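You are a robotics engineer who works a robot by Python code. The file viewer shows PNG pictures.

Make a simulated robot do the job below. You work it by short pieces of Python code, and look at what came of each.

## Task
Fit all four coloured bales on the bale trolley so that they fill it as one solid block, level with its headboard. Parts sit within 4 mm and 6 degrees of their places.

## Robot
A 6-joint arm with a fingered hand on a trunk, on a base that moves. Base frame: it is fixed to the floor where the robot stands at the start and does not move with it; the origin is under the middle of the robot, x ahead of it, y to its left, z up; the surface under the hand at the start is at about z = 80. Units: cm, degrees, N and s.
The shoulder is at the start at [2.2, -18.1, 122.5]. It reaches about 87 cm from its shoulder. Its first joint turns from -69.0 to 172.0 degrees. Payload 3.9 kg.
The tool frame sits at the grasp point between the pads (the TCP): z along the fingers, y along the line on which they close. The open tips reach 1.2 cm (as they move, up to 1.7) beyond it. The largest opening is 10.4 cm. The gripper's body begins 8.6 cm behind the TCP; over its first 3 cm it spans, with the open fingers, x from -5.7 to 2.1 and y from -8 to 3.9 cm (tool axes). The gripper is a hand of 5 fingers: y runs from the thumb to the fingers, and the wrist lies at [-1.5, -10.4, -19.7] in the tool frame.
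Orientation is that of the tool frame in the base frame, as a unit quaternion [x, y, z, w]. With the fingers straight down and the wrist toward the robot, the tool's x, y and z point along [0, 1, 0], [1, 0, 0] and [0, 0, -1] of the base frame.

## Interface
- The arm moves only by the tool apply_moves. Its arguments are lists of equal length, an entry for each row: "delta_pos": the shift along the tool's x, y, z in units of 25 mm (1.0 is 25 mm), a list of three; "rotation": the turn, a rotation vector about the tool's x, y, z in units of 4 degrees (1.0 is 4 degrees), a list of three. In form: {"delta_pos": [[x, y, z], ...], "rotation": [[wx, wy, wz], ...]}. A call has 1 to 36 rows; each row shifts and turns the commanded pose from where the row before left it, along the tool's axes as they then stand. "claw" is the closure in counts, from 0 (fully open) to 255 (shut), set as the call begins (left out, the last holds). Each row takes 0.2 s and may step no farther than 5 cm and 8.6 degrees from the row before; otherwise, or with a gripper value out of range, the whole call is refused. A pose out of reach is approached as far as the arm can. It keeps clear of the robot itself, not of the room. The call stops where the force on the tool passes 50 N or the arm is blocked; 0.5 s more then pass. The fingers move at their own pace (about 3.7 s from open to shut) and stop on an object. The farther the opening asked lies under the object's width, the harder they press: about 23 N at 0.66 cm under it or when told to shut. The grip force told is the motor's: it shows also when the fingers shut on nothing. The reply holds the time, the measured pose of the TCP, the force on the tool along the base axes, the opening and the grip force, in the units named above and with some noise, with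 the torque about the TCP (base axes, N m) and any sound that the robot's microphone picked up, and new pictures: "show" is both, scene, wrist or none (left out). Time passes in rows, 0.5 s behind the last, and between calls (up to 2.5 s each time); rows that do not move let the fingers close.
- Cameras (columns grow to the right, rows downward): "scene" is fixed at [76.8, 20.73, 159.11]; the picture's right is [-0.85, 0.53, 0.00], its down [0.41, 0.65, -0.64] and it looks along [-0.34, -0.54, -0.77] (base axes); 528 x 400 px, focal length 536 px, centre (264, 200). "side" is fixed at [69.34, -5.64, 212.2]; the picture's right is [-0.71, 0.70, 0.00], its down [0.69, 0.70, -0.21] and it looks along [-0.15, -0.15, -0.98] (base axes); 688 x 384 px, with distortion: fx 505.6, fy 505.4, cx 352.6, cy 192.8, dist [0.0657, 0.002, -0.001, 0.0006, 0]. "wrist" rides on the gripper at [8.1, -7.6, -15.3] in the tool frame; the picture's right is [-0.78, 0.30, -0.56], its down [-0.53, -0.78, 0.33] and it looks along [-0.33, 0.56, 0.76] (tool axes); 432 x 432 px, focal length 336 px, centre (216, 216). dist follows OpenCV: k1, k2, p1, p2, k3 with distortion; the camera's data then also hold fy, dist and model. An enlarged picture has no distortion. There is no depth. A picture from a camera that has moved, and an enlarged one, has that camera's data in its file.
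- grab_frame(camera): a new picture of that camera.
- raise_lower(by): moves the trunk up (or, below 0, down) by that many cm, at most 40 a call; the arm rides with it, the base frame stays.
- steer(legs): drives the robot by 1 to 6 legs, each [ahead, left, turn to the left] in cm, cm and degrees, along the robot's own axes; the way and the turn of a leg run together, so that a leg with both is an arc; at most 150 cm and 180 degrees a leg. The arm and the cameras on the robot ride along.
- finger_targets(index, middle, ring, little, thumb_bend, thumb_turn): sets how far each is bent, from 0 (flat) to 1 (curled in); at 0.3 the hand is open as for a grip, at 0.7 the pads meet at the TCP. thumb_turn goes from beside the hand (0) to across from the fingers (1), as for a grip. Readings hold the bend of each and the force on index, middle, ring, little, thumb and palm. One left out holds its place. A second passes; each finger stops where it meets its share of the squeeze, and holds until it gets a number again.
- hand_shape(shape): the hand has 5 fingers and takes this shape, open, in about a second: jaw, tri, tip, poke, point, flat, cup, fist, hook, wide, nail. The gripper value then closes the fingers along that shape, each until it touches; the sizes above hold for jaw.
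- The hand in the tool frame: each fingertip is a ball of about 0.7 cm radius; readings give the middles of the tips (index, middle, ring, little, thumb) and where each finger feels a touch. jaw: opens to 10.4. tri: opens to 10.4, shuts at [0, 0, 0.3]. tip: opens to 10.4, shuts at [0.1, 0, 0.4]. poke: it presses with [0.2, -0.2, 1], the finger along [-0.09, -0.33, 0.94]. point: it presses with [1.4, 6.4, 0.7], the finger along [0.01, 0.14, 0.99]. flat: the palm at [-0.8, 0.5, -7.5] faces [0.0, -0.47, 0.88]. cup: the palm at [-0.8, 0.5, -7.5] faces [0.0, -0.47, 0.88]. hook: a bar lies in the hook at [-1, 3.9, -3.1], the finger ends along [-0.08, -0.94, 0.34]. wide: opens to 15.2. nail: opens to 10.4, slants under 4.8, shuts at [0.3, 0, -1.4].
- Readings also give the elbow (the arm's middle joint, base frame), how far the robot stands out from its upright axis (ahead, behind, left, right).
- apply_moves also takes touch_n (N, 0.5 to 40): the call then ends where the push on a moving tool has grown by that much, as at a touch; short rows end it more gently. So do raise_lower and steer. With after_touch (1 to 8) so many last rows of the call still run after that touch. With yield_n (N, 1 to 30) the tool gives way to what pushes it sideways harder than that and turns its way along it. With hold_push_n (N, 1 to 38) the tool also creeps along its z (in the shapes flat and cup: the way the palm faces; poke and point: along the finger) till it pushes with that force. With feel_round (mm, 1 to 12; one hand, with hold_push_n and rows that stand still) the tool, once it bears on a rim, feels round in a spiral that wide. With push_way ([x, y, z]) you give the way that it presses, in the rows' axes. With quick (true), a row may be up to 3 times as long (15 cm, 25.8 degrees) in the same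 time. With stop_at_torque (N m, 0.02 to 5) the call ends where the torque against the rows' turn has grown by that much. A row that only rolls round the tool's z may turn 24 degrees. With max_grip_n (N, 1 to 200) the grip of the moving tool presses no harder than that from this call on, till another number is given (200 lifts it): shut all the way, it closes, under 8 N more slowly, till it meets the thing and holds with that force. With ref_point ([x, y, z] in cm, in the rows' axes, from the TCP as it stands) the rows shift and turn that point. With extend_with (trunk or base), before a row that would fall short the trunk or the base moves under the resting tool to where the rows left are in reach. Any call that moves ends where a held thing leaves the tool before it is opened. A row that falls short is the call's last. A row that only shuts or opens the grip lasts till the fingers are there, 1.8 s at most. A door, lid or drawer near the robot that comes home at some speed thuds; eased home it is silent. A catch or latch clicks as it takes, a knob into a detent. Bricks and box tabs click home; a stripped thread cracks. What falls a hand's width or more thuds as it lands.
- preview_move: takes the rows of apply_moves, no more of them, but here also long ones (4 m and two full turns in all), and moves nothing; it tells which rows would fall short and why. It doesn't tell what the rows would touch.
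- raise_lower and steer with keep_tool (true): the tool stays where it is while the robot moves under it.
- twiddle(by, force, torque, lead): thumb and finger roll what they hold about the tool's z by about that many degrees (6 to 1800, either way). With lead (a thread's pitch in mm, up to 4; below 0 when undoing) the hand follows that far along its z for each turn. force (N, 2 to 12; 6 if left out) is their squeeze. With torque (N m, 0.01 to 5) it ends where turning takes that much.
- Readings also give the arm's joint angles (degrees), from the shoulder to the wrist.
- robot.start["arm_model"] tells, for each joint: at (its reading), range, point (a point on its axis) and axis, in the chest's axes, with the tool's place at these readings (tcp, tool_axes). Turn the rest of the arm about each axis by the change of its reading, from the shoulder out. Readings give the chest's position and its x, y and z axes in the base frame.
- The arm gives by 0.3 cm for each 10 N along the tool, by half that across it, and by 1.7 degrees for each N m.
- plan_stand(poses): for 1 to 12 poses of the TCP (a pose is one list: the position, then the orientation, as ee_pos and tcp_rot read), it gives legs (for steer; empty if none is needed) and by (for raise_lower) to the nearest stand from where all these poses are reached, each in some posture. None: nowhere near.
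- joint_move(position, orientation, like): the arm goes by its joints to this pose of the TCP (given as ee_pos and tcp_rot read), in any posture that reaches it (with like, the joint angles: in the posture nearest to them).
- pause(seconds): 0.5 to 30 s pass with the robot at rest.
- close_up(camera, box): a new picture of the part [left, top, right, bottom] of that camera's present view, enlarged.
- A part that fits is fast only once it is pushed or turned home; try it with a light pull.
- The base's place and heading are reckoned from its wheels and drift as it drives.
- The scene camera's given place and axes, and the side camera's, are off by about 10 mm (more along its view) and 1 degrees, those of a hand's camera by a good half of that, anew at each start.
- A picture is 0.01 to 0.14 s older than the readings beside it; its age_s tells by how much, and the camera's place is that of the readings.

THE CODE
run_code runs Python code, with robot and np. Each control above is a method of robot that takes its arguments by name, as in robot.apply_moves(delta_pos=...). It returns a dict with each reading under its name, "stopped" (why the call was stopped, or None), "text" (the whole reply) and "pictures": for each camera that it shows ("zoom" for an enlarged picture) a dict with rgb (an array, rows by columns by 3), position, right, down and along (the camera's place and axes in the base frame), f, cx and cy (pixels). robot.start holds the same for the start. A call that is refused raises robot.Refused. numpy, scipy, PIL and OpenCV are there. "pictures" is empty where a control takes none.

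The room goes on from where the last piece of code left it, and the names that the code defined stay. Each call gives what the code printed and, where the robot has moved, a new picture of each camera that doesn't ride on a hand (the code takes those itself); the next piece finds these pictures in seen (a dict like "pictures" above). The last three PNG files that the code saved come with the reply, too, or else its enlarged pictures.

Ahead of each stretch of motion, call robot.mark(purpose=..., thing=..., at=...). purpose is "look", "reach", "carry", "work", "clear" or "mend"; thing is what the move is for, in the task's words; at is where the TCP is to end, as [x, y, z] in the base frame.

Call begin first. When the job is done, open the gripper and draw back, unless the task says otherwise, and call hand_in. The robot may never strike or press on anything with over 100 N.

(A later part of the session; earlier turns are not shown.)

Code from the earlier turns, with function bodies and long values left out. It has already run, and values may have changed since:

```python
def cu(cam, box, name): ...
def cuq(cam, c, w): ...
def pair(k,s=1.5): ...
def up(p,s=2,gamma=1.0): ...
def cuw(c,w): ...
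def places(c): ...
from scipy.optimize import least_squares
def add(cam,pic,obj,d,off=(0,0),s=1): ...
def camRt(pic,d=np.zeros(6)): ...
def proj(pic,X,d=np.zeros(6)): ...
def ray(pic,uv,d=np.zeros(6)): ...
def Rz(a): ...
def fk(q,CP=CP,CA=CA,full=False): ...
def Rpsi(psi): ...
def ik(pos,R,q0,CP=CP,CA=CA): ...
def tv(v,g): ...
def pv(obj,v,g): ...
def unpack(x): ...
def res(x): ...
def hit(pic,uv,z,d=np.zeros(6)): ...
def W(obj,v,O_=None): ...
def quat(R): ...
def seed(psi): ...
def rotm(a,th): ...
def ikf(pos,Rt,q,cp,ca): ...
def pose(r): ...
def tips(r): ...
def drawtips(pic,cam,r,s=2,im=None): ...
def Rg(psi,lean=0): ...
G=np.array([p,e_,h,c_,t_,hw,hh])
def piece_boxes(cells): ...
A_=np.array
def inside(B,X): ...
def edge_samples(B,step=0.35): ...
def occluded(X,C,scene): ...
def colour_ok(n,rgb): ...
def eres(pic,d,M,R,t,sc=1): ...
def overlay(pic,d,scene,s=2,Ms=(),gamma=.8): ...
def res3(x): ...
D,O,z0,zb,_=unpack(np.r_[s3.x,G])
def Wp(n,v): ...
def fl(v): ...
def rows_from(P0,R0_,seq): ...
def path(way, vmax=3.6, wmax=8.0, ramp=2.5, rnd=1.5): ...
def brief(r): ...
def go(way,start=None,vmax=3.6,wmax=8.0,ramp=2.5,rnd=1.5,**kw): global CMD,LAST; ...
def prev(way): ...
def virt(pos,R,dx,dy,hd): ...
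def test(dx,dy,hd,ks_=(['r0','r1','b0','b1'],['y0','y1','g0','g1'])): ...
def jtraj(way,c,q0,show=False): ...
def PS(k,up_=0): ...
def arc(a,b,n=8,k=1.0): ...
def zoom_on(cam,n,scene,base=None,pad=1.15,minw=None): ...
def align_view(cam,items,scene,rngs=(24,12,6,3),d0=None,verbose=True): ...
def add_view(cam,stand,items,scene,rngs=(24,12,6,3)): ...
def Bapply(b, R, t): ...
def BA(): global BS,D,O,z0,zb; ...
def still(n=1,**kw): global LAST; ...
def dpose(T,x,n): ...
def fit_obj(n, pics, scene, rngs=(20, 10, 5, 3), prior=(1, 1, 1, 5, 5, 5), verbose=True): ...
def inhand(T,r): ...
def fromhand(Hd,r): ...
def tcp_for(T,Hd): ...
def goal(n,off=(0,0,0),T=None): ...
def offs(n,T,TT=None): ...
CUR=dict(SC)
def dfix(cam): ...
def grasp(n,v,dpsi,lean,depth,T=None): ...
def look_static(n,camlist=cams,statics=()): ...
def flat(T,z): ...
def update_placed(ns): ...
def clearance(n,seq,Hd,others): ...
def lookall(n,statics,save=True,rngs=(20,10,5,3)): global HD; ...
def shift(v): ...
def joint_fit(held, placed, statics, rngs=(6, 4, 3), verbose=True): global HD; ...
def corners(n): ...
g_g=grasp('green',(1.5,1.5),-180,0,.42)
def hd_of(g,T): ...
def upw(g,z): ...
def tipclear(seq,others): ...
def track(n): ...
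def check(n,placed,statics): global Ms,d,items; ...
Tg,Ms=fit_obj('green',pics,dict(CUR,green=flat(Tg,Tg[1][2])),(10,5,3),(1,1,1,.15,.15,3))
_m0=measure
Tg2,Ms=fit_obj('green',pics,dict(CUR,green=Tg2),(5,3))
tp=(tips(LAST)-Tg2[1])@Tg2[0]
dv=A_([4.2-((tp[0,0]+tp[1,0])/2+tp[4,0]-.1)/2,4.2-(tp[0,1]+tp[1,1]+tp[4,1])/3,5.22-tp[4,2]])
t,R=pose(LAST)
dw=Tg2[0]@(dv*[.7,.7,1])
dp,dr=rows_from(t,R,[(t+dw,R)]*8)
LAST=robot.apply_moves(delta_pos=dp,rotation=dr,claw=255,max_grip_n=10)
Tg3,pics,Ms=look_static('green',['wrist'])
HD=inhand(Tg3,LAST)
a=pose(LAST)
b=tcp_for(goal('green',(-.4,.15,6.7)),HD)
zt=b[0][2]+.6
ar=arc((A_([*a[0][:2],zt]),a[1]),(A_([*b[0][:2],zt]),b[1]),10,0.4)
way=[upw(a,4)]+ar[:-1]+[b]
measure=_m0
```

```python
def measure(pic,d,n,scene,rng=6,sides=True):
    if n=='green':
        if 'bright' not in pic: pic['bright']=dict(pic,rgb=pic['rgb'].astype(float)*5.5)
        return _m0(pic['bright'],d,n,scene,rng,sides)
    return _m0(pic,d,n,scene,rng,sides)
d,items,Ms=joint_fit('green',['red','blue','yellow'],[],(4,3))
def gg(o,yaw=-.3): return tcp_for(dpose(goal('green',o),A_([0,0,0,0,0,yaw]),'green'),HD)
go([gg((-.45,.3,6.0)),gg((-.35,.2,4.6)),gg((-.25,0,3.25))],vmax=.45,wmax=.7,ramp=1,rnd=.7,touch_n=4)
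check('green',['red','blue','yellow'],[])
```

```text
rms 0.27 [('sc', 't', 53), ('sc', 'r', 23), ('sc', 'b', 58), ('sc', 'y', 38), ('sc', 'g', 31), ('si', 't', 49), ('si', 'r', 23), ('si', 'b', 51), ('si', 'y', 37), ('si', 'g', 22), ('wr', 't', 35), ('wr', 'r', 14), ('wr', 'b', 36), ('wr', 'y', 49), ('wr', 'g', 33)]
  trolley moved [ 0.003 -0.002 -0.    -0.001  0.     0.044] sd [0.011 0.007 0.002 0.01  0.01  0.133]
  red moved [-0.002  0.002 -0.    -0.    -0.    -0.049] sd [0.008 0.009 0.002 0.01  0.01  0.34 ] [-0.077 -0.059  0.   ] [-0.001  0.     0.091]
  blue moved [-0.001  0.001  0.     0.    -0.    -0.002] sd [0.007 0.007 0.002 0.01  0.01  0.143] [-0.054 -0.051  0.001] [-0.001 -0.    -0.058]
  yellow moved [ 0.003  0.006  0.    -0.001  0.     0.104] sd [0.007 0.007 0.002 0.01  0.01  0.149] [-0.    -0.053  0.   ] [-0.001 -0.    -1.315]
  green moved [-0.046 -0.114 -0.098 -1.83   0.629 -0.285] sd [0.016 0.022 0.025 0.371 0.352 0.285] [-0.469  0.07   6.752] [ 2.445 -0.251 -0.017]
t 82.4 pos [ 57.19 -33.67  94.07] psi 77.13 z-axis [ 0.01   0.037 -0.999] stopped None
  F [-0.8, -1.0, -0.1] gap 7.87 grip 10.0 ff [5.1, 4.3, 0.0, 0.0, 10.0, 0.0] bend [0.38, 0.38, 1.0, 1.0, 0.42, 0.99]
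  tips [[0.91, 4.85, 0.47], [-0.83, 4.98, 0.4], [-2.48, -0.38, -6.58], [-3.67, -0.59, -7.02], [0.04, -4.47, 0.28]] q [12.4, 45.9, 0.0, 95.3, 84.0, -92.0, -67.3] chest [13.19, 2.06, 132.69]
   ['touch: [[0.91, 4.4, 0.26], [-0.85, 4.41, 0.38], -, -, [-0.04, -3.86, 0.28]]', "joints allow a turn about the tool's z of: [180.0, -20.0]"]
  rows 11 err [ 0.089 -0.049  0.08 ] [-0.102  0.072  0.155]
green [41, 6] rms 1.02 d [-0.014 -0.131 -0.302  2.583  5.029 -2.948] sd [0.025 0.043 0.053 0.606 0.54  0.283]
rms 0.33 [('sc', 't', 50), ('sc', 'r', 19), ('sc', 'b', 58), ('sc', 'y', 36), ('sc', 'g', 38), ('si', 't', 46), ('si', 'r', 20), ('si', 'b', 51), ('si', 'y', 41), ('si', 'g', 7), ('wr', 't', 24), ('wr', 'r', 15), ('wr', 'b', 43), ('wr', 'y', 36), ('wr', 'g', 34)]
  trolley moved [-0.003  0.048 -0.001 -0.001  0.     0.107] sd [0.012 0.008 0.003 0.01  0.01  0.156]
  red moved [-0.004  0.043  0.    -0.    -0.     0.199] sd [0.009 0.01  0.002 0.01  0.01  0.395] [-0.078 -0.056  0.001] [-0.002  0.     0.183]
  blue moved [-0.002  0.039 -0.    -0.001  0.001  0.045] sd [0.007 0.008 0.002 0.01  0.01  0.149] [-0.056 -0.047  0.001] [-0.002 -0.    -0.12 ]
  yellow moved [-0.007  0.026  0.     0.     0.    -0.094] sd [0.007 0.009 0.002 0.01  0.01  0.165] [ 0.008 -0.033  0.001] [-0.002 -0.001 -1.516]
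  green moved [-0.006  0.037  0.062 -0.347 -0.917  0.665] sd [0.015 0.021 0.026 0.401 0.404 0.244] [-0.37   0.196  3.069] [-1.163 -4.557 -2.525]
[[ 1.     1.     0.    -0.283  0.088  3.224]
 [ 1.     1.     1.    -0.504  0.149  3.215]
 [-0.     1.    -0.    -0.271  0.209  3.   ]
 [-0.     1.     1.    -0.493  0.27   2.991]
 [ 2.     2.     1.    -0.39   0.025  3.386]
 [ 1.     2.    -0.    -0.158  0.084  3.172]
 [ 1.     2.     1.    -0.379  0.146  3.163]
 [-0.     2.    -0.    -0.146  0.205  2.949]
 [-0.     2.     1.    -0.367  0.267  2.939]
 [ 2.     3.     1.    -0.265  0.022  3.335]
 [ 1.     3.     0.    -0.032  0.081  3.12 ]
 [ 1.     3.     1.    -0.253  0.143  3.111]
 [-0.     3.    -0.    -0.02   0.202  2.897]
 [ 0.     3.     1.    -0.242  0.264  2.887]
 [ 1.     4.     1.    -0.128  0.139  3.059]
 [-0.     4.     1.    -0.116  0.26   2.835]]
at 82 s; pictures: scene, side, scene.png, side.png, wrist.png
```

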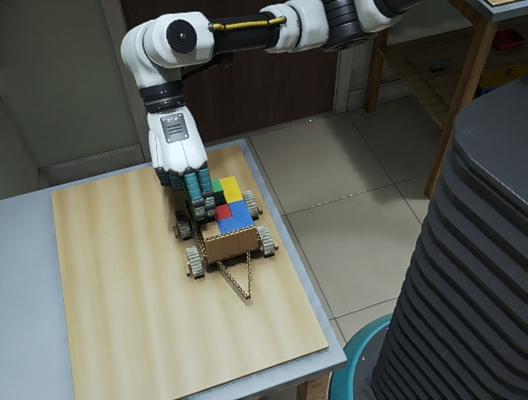

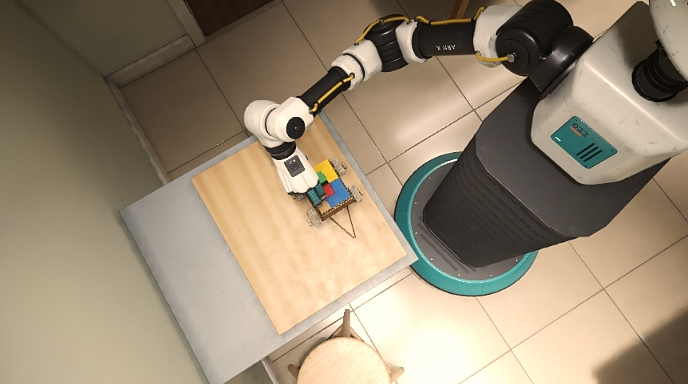

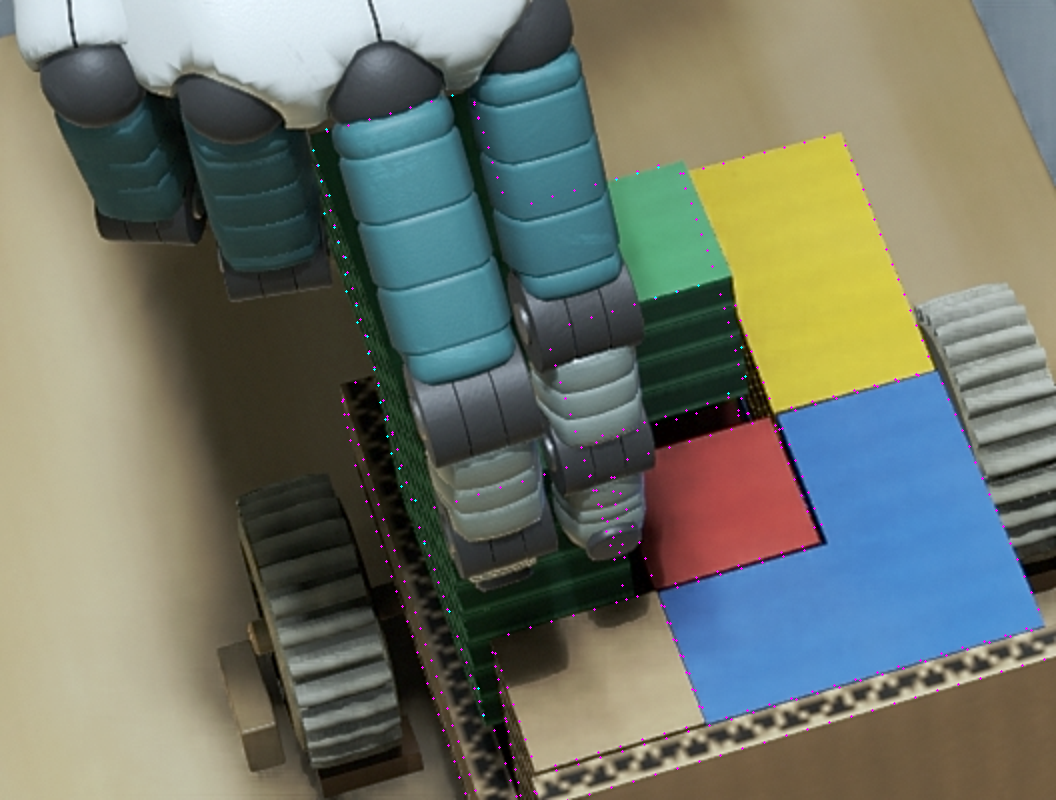

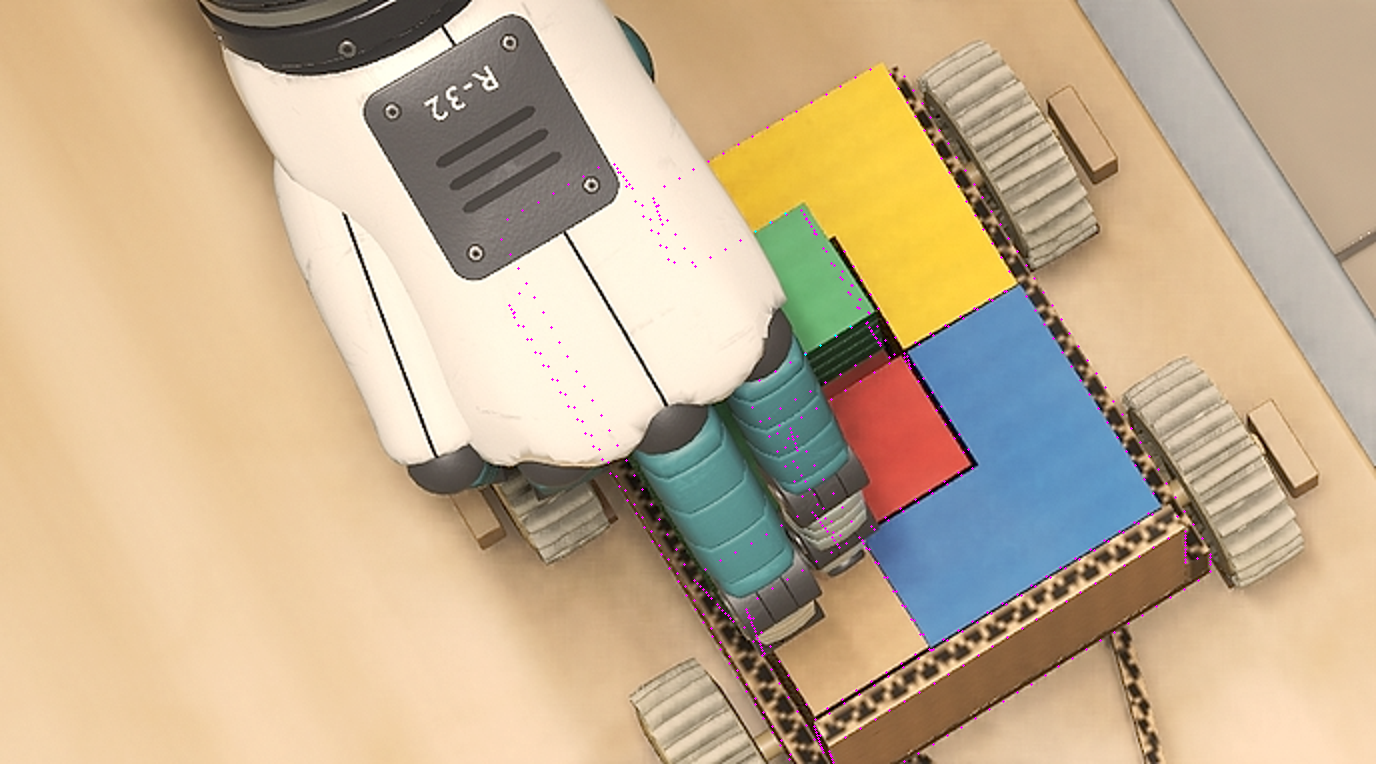

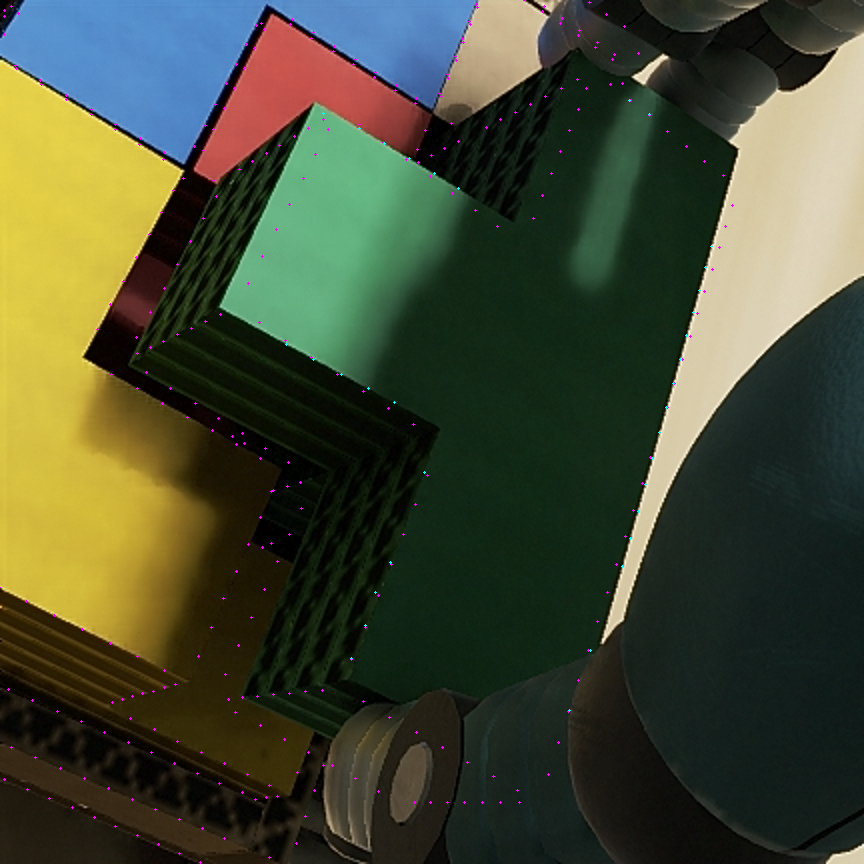

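```python
def measure(pic,d,n,scene,rng=6,sides=True):
    M=_m0(pic,d,n,scene,rng,sides)
    if n=='green' and pic['rgb'].shape[0]==432:
        # add only the shaded outer top edge, which stands against the bright board
        B=_m0(dict(pic,rgb=pic['rgb'].astype(float)*6),d,n,scene,rng,False)
        B=B[(B[:,1]>5.4)&(B[:,2]>5.5)&(B[:,0]<6)]; M=np.r_[M[~((M[:,1]>5.4)&(M[:,2]>5.5))],B]
    return M
zg=[z for c,z,k in items if c=='wrist' and k=='green'][0]
GC={(0,1,2):(578,50),(0,2,2):(738,149),(1,1,2):(516,220),(1,0,2):(314,101),(2,0,2):(219,306),(2,1,2):(437,428),(3,1,2):(348,680),(2,0,1):(128,363),(3,1,1):(243,695)}
Xg=A_([pv('green',v,G) for v in GC]); ug=A_(list(GC.values()))/2; T0=goal('green',(-.3,0,3.2))
def f(x): R,t=dpose(T0,x,'green'); return (proj(zg,Xg@R.T+t,d['wrist'])-ug).ravel()
s=least_squares(f,np.zeros(6)); CUR['green']=dpose(T0,s.x,'green'); print(s.fun.std(),offs('green',CUR['green']))
def show(n):
    for (c,z,k),M in zip(items,Ms):
        if k==n: overlay(z,d[c],CUR,2,[M]).save(f'{c}.png')
d,items,Ms=joint_fit('green',['red','blue','yellow'],[],(5,4,3)); print(corners('green')); show('green')
```

```text
1.194444076131229 (array([-0.37 , -0.008,  3.211]), array([-1.87 ,  0.207,  0.287]))
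rms 0.24 [('sc', 't', 50), ('sc', 'r', 19), ('sc', 'b', 58), ('sc', 'y', 35), ('sc', 'g', 19), ('si', 't', 45), ('si', 'r', 20), ('si', 'b', 51), ('si', 'y', 41), ('si', 'g', 15), ('wr', 't', 25), ('wr', 'r', 15), ('wr', 'b', 43), ('wr', 'y', 36), ('wr', 'g', 41)]
  trolley moved [ 0.     0.001 -0.    -0.001  0.    -0.006] sd [0.012 0.007 0.002 0.01  0.01  0.15 ]
  red moved [-0.003 -0.001  0.    -0.    -0.     0.05 ] sd [0.009 0.01  0.002 0.01  0.01  0.397] [-0.076 -0.054  0.002] [-0.003  0.     0.24 ]
  blue moved [ 0.     0.    -0.    -0.001  0.001 -0.014] sd [0.007 0.008 0.002 0.01  0.01  0.147] [-0.056 -0.046  0.002] [-0.002 -0.001 -0.128]
  yellow moved [0.002 0.001 0.    0.    0.    0.021] sd [0.007 0.008 0.002 0.01  0.01  0.162] [ 0.006 -0.034  0.002] [-0.003 -0.001 -1.489]
  green moved [-0.038 -0.028  0.074  0.055  0.248  0.141] sd [0.015 0.019 0.022 0.335 0.366 0.215] [-0.339  0.028  3.285] [-1.871 -0.049  0.429]
[[ 1.     1.    -0.    -0.308 -0.07   3.409]
 [ 1.     1.     1.    -0.311  0.021  3.408]
 [-0.     1.    -0.    -0.308 -0.091  3.407]
 [-0.     1.     1.    -0.31   0.     3.406]
 [ 2.     2.     1.    -0.332  0.041  3.318]
 [ 1.     2.    -0.    -0.329 -0.072  3.318]
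 [ 1.     2.     1.    -0.332  0.02   3.316]
 [-0.     2.    -0.    -0.329 -0.093  3.316]
 [ 0.     2.     1.    -0.331 -0.001  3.314]
 [ 2.     3.     1.    -0.353  0.039  3.227]
 [ 1.     3.    -0.    -0.35  -0.073  3.226]
 [ 1.     3.     1.    -0.352  0.018  3.225]
 [-0.     3.    -0.    -0.35  -0.094  3.224]
 [-0.     3.     1.    -0.352 -0.003  3.223]
 [ 1.     4.     1.    -0.373  0.017  3.133]
 [ 0.     4.     1.    -0.373 -0.004  3.131]]
at 82 s; pictures: scene.png, side.png, wrist.png
```

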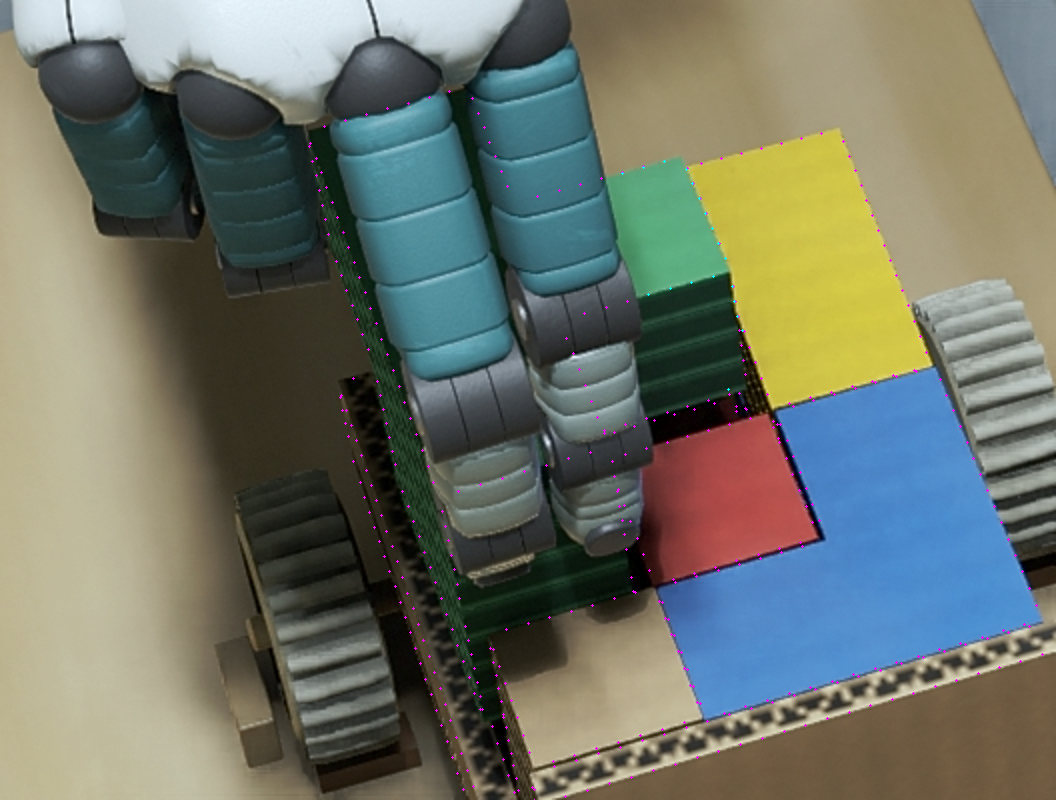

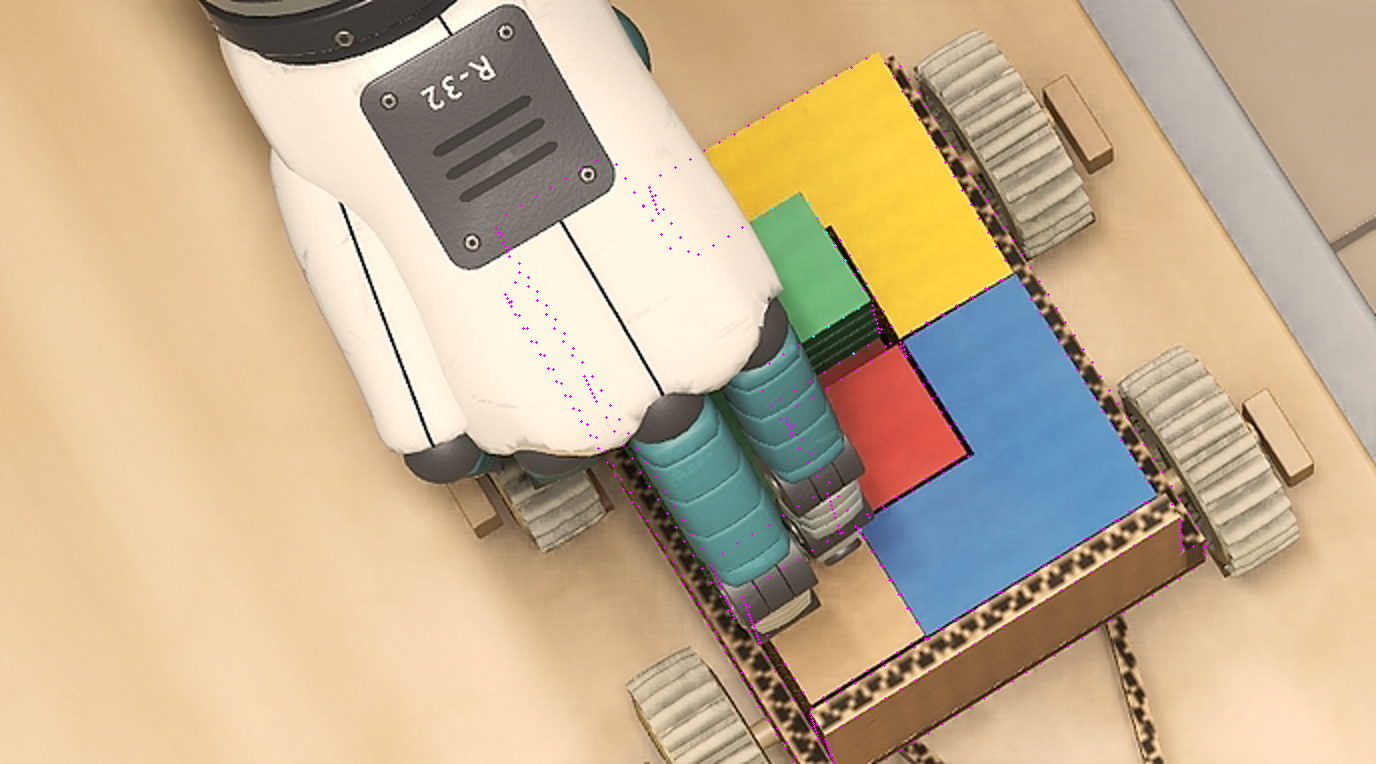

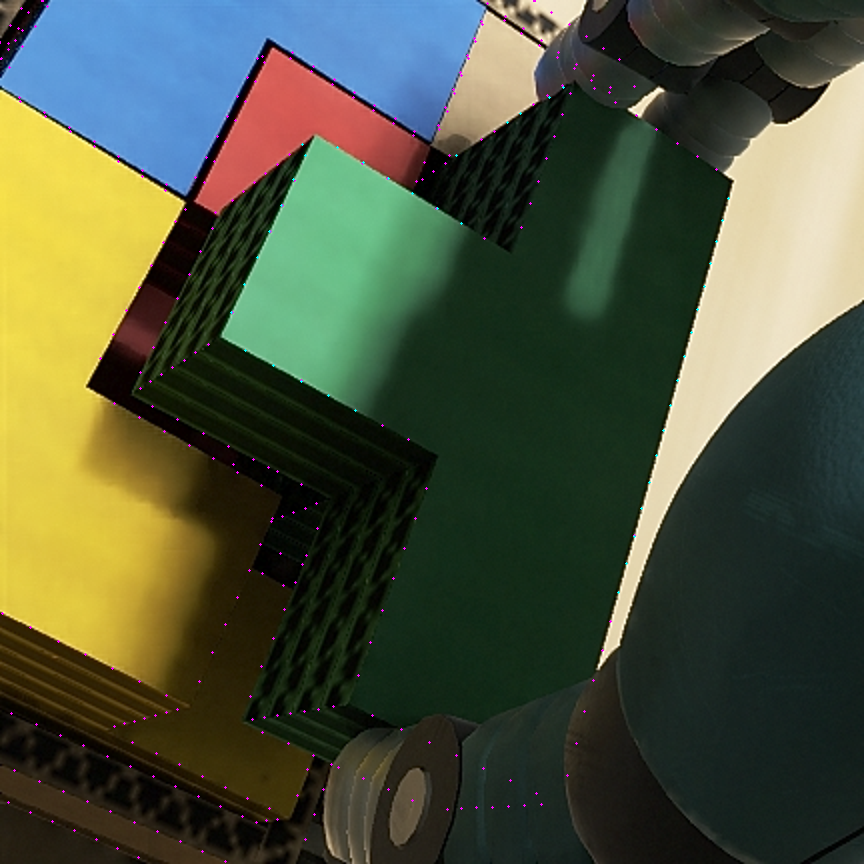

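```python
def check2(n,placed,pred):
    global d,items,Ms
    base=robot.grab_frame(camera='wrist')['pictures']['wrist']; CUR[n]=pred
    _,dw=align_view('wrist',[(zoom_on('wrist',k,CUR,base),k) for k in ['trolley']+placed],CUR,(24,12,6,3),D['wrist'],False)
    Rc,C=camRt(base,dw); CUR[n]=(Rc@INCAM[0],Rc@INCAM[1]+C); print('from in-hand pose',*offs(n,CUR[n]))
    d,items,Ms=joint_fit(n,placed,[],(5,4,3)); print(corners(n)); show(n)
Rc,C=camRt([z for c,z,k in items if c=='wrist'][0],d['wrist']); INCAM=(Rc.T@CUR['green'][0],Rc.T@(CUR['green'][1]-C))
go([gg((-.2,-.01,3.0))],vmax=.2,wmax=.7,ramp=1,touch_n=4)
check2('green',['red','blue','yellow'],fromhand(HD,LAST))
```

```text
t 83.7 pos [ 57.08 -33.4   93.79] psi 76.10 z-axis [ 0.001  0.008 -1.   ] stopped None
  F [0.8, 0.8, 0.3] gap 7.86 grip 9.7 ff [5.3, 4.3, 0.0, 0.0, 9.6, 0.0] bend [0.38, 0.38, 1.0, 1.0, 0.42, 0.99]
  tips [[0.9, 4.93, 0.43], [-0.83, 4.98, 0.4], [-2.48, -0.38, -6.58], [-3.67, -0.59, -7.02], [0.04, -4.47, 0.28]] q [11.7, 45.4, 0.0, 96.9, 81.6, -91.8, -65.3] chest [13.19, 2.09, 132.69]
   ['touch: [[0.86, 4.37, 0.22], [-0.72, 4.43, 0.37], -, -, [-0.04, -3.94, 0.39]]', "joints allow a turn about the tool's z of: [180.0, -20.0]"]
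  rows 4 err [ 0.014  0.142 -0.021] [ 0.171  0.186 -0.297]
from in-hand pose [-0.244 -0.151  2.563] [-2.934 -1.583 -0.422]
rms 0.28 [('sc', 't', 49), ('sc', 'r', 19), ('sc', 'b', 58), ('sc', 'y', 31), ('sc', 'g', 21), ('si', 't', 45), ('si', 'r', 19), ('si', 'b', 56), ('si', 'y', 35), ('si', 'g', 16), ('wr', 't', 31), ('wr', 'r', 14), ('wr', 'b', 43), ('wr', 'y', 29), ('wr', 'g', 40)]
  trolley moved [-0.006 -0.025 -0.    -0.001 -0.     0.026] sd [0.012 0.007 0.002 0.01  0.01  0.141]
  red moved [ 0.001 -0.016  0.    -0.    -0.    -0.194] sd [0.008 0.01  0.002 0.01  0.01  0.403] [-0.082 -0.063  0.002] [-0.004  0.     0.02 ]
  blue moved [-0.002 -0.026  0.     0.    -0.     0.127] sd [0.007 0.008 0.002 0.01  0.01  0.142] [-0.06  -0.046  0.002] [-0.003 -0.001 -0.027]
  yellow moved [ 0.003 -0.002  0.    -0.001  0.     0.207] sd [0.008 0.009 0.002 0.01  0.01  0.168] [ 0.003 -0.058  0.002] [-0.003 -0.001 -1.308]
  green moved [-0.217 -0.177  0.253 -1.356  1.16  -0.741] sd [0.02  0.027 0.025 0.434 0.461 0.247] [-0.074  0.047  2.802] [-1.367 -2.397 -1.232]
[[ 1.     1.    -0.    -0.022 -0.05   2.933]
 [ 1.     1.     1.    -0.138  0.018  2.929]
 [-0.     1.    -0.    -0.019  0.009  2.815]
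 [ 0.     1.     1.    -0.135  0.077  2.812]
 [ 2.     2.     1.    -0.08  -0.042  2.982]
 [ 1.     2.    -0.     0.04  -0.051  2.867]
 [ 1.     2.     1.    -0.077  0.017  2.864]
 [ 0.     2.    -0.     0.043  0.008  2.749]
 [-0.     2.     1.    -0.073  0.076  2.746]
 [ 2.     3.     1.    -0.018 -0.043  2.916]
 [ 1.     3.    -0.     0.101 -0.052  2.802]
 [ 1.     3.     1.    -0.015  0.016  2.798]
 [ 0.     3.    -0.     0.105  0.006  2.684]
 [ 0.     3.     1.    -0.012  0.074  2.681]
 [ 1.     4.     1.     0.047  0.014  2.733]
 [ 0.     4.     1.     0.05   0.073  2.615]]
at 84 s; pictures: scene, side, scene.png, side.png, wrist.png
```

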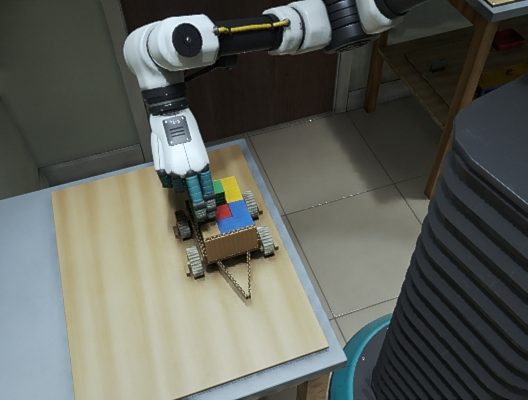

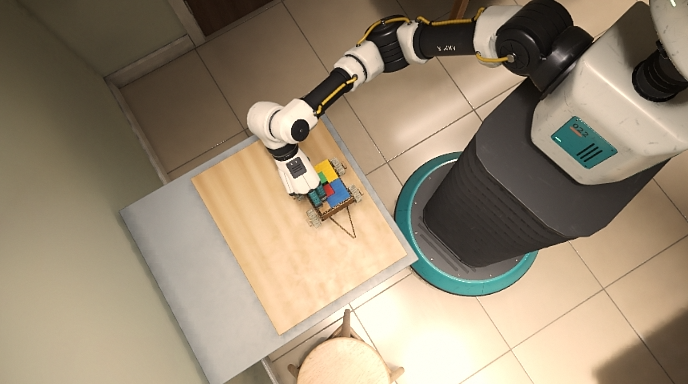

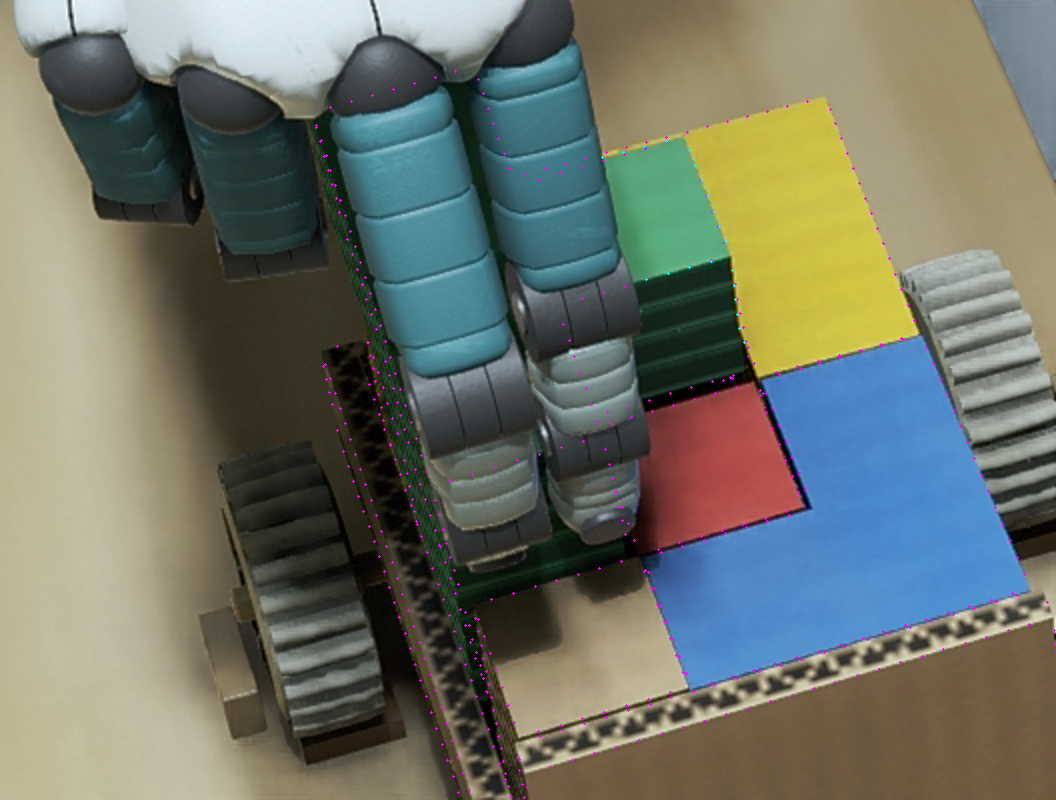

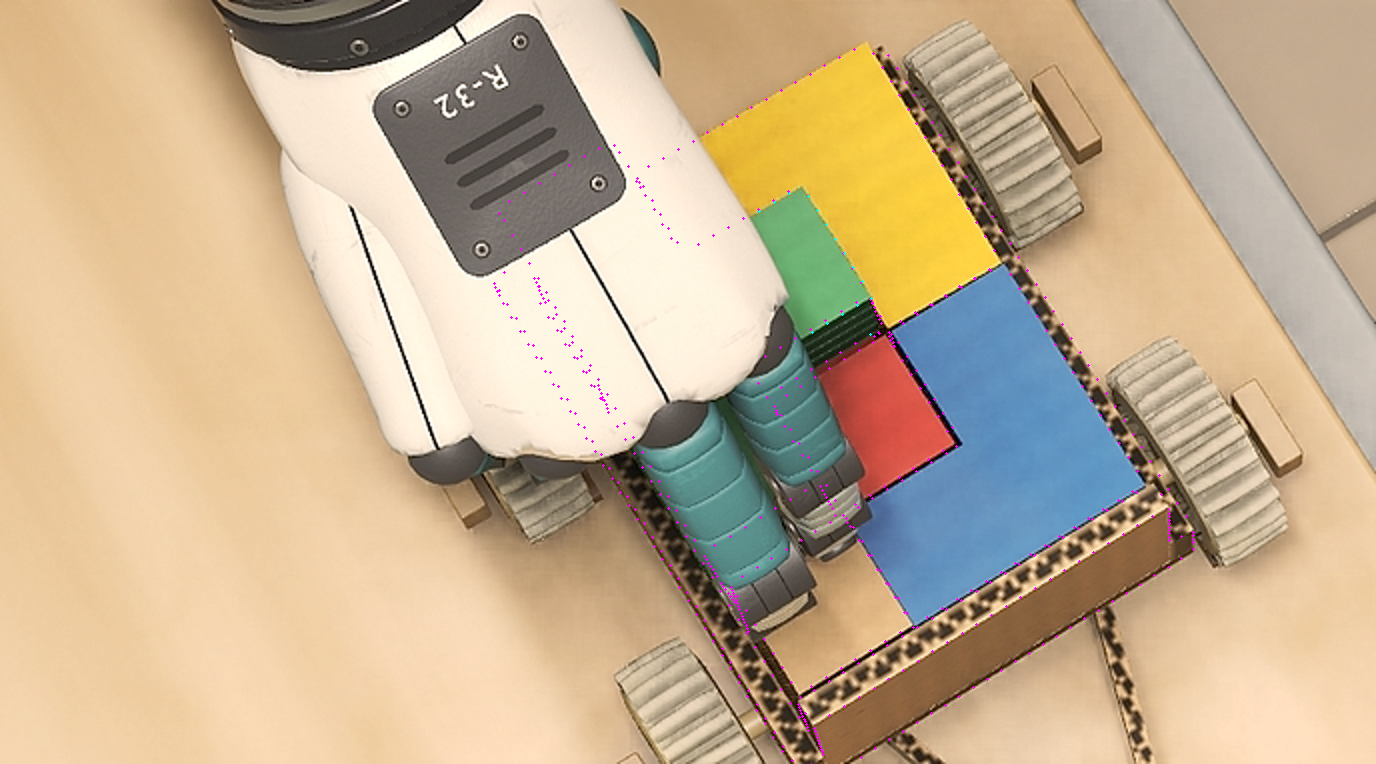

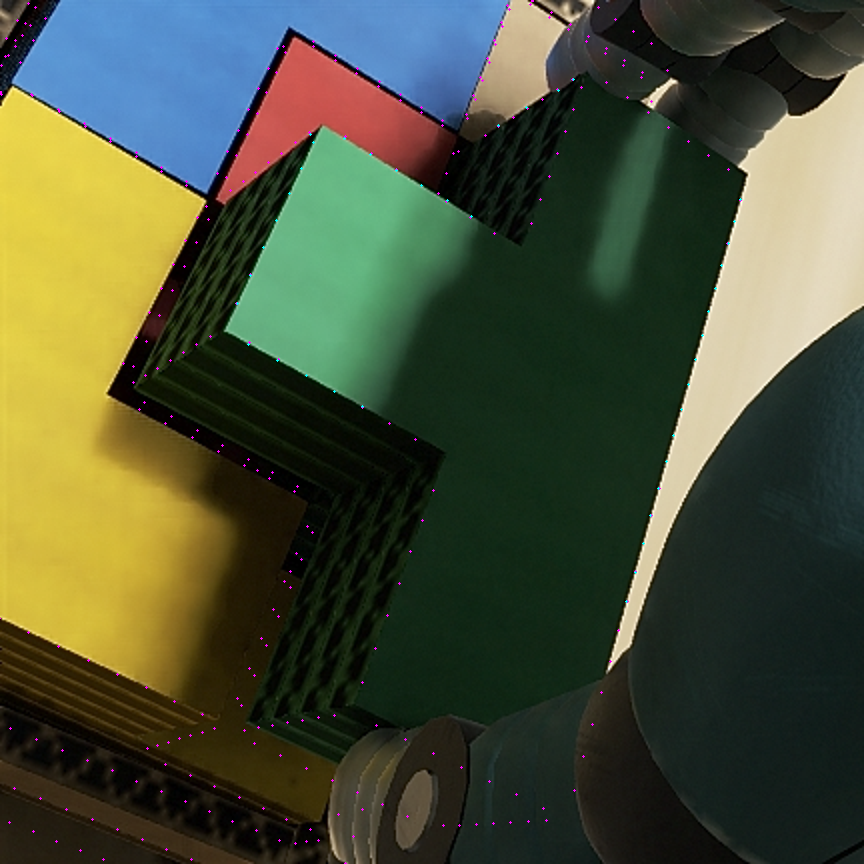

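```python
def align_view(cam,items,scene,rngs=(24,12,6,3),d0=None,verbose=True):
    d0=D[cam].copy() if d0 is None else d0; d=d0.copy()
    for rng in rngs:
        it=[(pic,n,measure(pic,d,n,scene,rng,sides=rng<10)) for pic,n in items if pic is not None]; it=[i for i in it if len(i[2])>5]
        pr=A_([.3,.3,.3]+[.01 if rng>7 else .15]*3)
        def f(x):
            e=np.concatenate([eres(pic,x,M,*scene[n]) for pic,n,M in it]); k=max(.7,rng/5)
            return np.r_[np.sign(e)*k*np.sqrt(np.log1p((e/k)**2)),(x-d0)/pr]
        s=least_squares(f,d); d=s.x
    if verbose: print(cam,[(n,len(M)) for _,n,M in it],'rms %.2f'%np.sqrt(np.median(s.fun**2)*2.2),d-d0)
    return it,d
check2('green',['red','blue','yellow'],goal('green',(-.2,0,3.0))); print(d['wrist']-D['wrist'])
```

```text
from in-hand pose [-0.168 -0.034  3.02 ] [-0.043 -0.033 -0.654]
rms 0.23 [('sc', 't', 50), ('sc', 'r', 19), ('sc', 'b', 58), ('sc', 'y', 32), ('sc', 'g', 21), ('si', 't', 46), ('si', 'r', 18), ('si', 'b', 50), ('si', 'y', 34), ('si', 'g', 17), ('wr', 't', 19), ('wr', 'r', 14), ('wr', 'b', 43), ('wr', 'y', 37), ('wr', 'g', 40)]
  trolley moved [-0.001  0.002 -0.    -0.    -0.    -0.043] sd [0.012 0.007 0.002 0.01  0.01  0.138]
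  red moved [ 0.    -0.003  0.    -0.     0.     0.049] sd [0.009 0.01  0.002 0.01  0.01  0.416] [-0.084 -0.058  0.002] [-0.004 -0.     0.111]
  blue moved [-0.002  0.004  0.    -0.     0.    -0.087] sd [0.007 0.007 0.002 0.01  0.01  0.141] [-0.059 -0.046  0.002] [-0.003 -0.001 -0.071]
  yellow moved [-0.001 -0.013  0.     0.    -0.    -0.16 ] sd [0.007 0.008 0.002 0.01  0.01  0.161] [-0.004 -0.042  0.002] [-0.004 -0.001 -1.425]
  green moved [-0.009  0.003  0.013  0.226  0.326 -0.028] sd [0.015 0.022 0.019 0.37  0.364 0.252] [-0.162 -0.035  3.031] [-0.191 -0.401 -0.639]
[[ 1.     1.     0.    -0.181 -0.056  3.05 ]
 [ 1.     1.     1.    -0.2   -0.047  3.05 ]
 [-0.     1.    -0.    -0.181 -0.025  3.03 ]
 [-0.     1.     1.    -0.2   -0.015  3.03 ]
 [ 2.     2.     1.    -0.169 -0.078  3.06 ]
 [ 1.     2.    -0.    -0.15  -0.056  3.041]
 [ 1.     2.     1.    -0.169 -0.047  3.041]
 [ 0.     2.     0.    -0.149 -0.025  3.021]
 [ 0.     2.     1.    -0.169 -0.016  3.021]
 [ 2.     3.     1.    -0.138 -0.078  3.051]
 [ 1.     3.    -0.    -0.118 -0.056  3.032]
 [ 1.     3.     1.    -0.138 -0.047  3.031]
 [ 0.     3.    -0.    -0.118 -0.025  3.012]
 [-0.     3.     1.    -0.138 -0.016  3.012]
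 [ 1.     4.     1.    -0.107 -0.047  3.022]
 [ 0.     4.     1.    -0.106 -0.016  3.003]]
[ 0.066 -0.159  0.093  0.022 -0.394 -0.03 ]
at 84 s; pictures: scene.png, side.png, wrist.png
```

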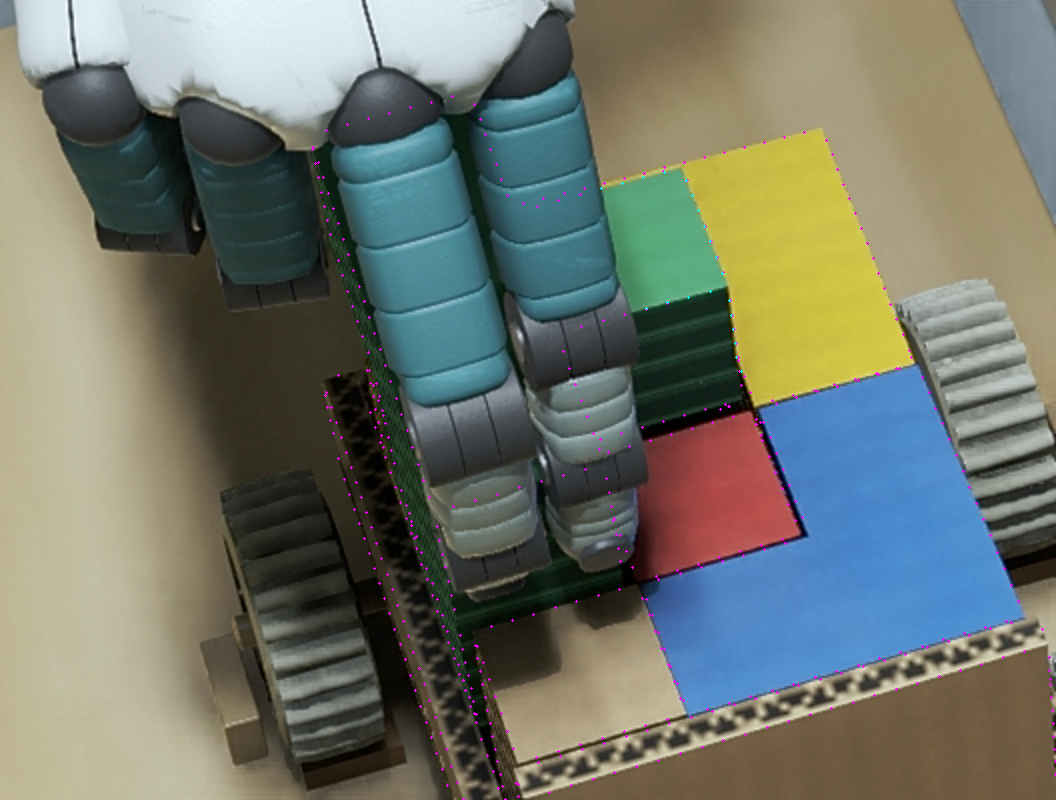

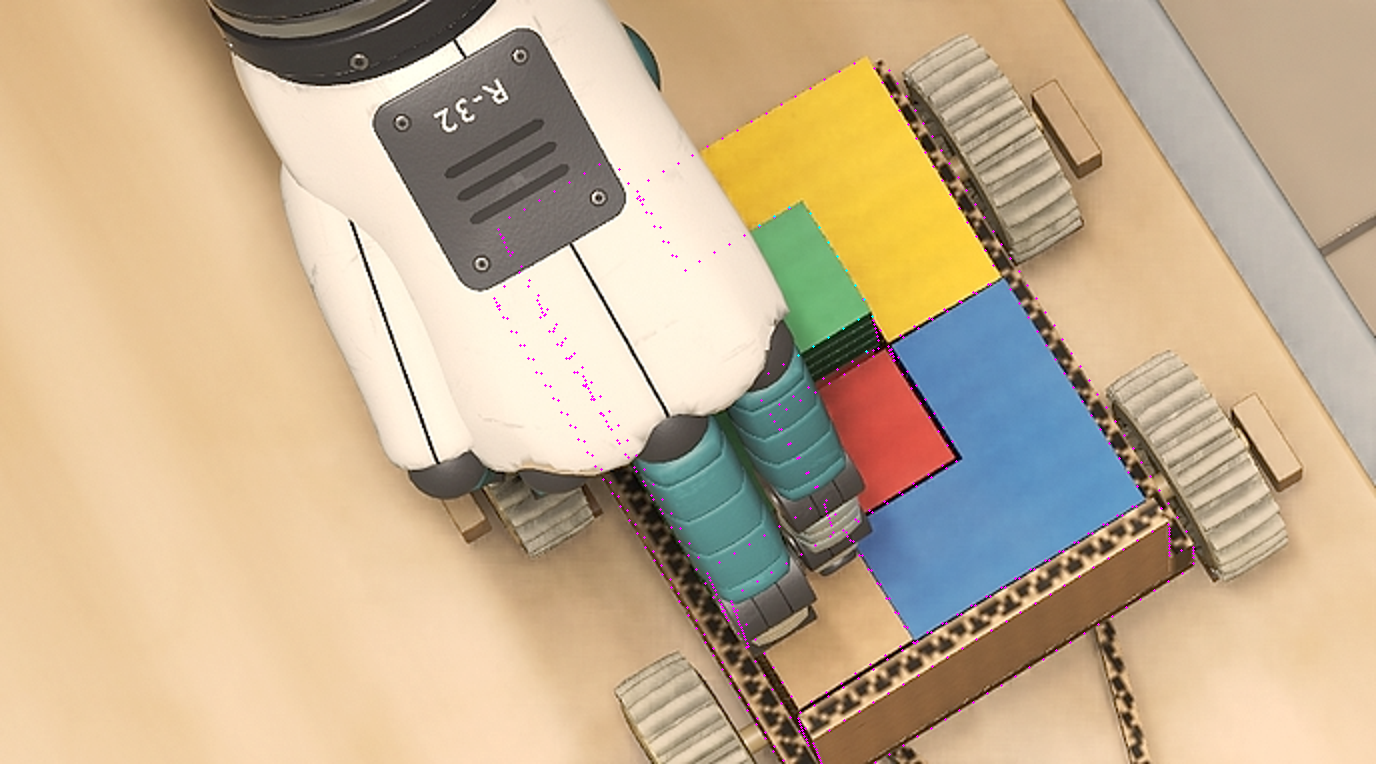

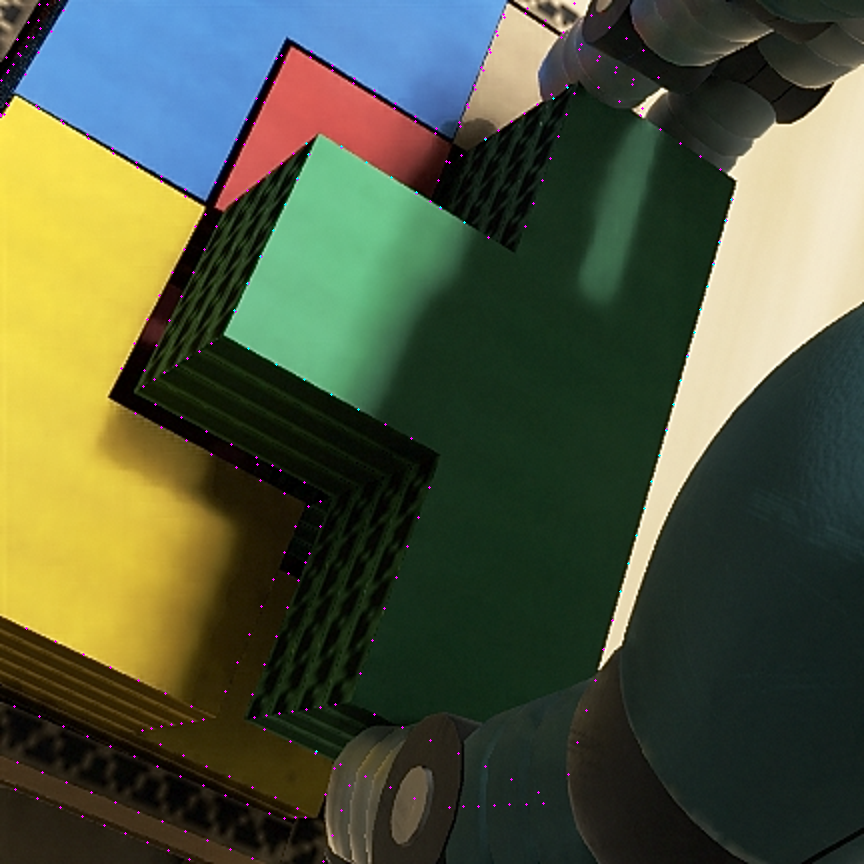

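```python
w1=shift([0,.005,-.5]); w2=shift([.145,.01,-.93]); w2=(w2[0],Rz(.55)@w2[1])
go([w1,w2],vmax=.2,wmax=.5,ramp=1,rnd=.5,touch_n=4)
check2('green',['red','blue','yellow'],goal('green',(-.03,-.02,2.1)) if LAST['stopped'] is None else fromhand(HD,LAST)); print(d['wrist']-D['wrist'])
```

```text
t 85.2 pos [ 56.98 -33.42  92.96] psi 76.56 z-axis [ 0.001  0.012 -1.   ] stopped None
  F [0.4, 0.7, -0.5] gap 7.86 grip 10.2 ff [5.3, 4.3, 0.1, 0.0, 9.6, 0.0] bend [0.38, 0.38, 1.0, 1.0, 0.42, 0.99]
  tips [[0.9, 4.93, 0.43], [-0.83, 4.98, 0.4], [-2.48, -0.38, -6.58], [-3.67, -0.59, -7.02], [0.14, -4.41, 0.29]] q [11.6, 44.4, 0.0, 95.9, 80.7, -92.0, -66.7] chest [13.18, 2.08, 132.69]
   ['touch: [[0.88, 4.39, 0.29], [-0.81, 4.41, 0.47], -, -, [0.2, -3.89, 0.31]]', "joints allow a turn about the tool's z of: [180.0, -20.0]"]
  rows 6 err [ 0.044 -0.042  0.1  ] [ 0.228 -0.028 -0.095]
from in-hand pose [-0.069 -0.059  2.128] [-0.212 -0.124 -0.1  ]
rms 0.22 [('sc', 't', 49), ('sc', 'r', 18), ('sc', 'b', 56), ('sc', 'y', 32), ('sc', 'g', 20), ('si', 't', 46), ('si', 'r', 18), ('si', 'b', 50), ('si', 'y', 33), ('si', 'g', 16), ('wr', 't', 18), ('wr', 'r', 13), ('wr', 'b', 41), ('wr', 'y', 37), ('wr', 'g', 37)]
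  trolley moved [ 0.006 -0.002 -0.    -0.    -0.     0.025] sd [0.013 0.007 0.002 0.01  0.01  0.145]
  red moved [-0.005  0.003  0.    -0.     0.    -0.093] sd [0.009 0.01  0.002 0.01  0.01  0.426] [-0.073 -0.061  0.002] [-0.004 -0.    -0.007]
  blue moved [ 0.002  0.001  0.    -0.     0.    -0.024] sd [0.007 0.007 0.002 0.01  0.01  0.143] [-0.054 -0.049  0.003] [-0.003 -0.002 -0.12 ]
  yellow moved [-0.001  0.004  0.     0.    -0.     0.055] sd [0.007 0.008 0.002 0.01  0.01  0.158] [ 0.007 -0.047  0.002] [-0.004 -0.002 -1.395]
  green moved [-0.042  0.014  0.028 -0.097 -0.092 -0.514] sd [0.015 0.027 0.02  0.429 0.373 0.3  ] [-0.02  -0.059  2.156] [-0.138 -0.013 -0.639]
[[ 1.     1.    -0.    -0.061 -0.077  2.165]
 [ 1.     1.     1.    -0.062 -0.071  2.165]
 [-0.     1.    -0.    -0.061 -0.046  2.165]
 [-0.     1.     1.    -0.062 -0.039  2.164]
 [ 2.     2.     1.    -0.031 -0.102  2.159]
 [ 1.     2.    -0.    -0.03  -0.078  2.158]
 [ 1.     2.     1.    -0.031 -0.071  2.158]
 [-0.     2.     0.    -0.03  -0.046  2.158]
 [-0.     2.     1.    -0.031 -0.04   2.158]
 [ 2.     3.     1.     0.    -0.102  2.152]
 [ 1.     3.     0.     0.001 -0.078  2.152]
 [ 1.     3.     1.     0.    -0.071  2.152]
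 [-0.     3.     0.     0.001 -0.047  2.151]
 [ 0.     3.     1.     0.001 -0.04   2.151]
 [ 1.     4.     1.     0.032 -0.071  2.145]
 [ 0.     4.     1.     0.032 -0.04   2.144]]
[-0.049 -0.191  0.006 -0.362 -0.006 -0.165]
at 85 s; pictures: scene, side, scene.png, side.png, wrist.png
```

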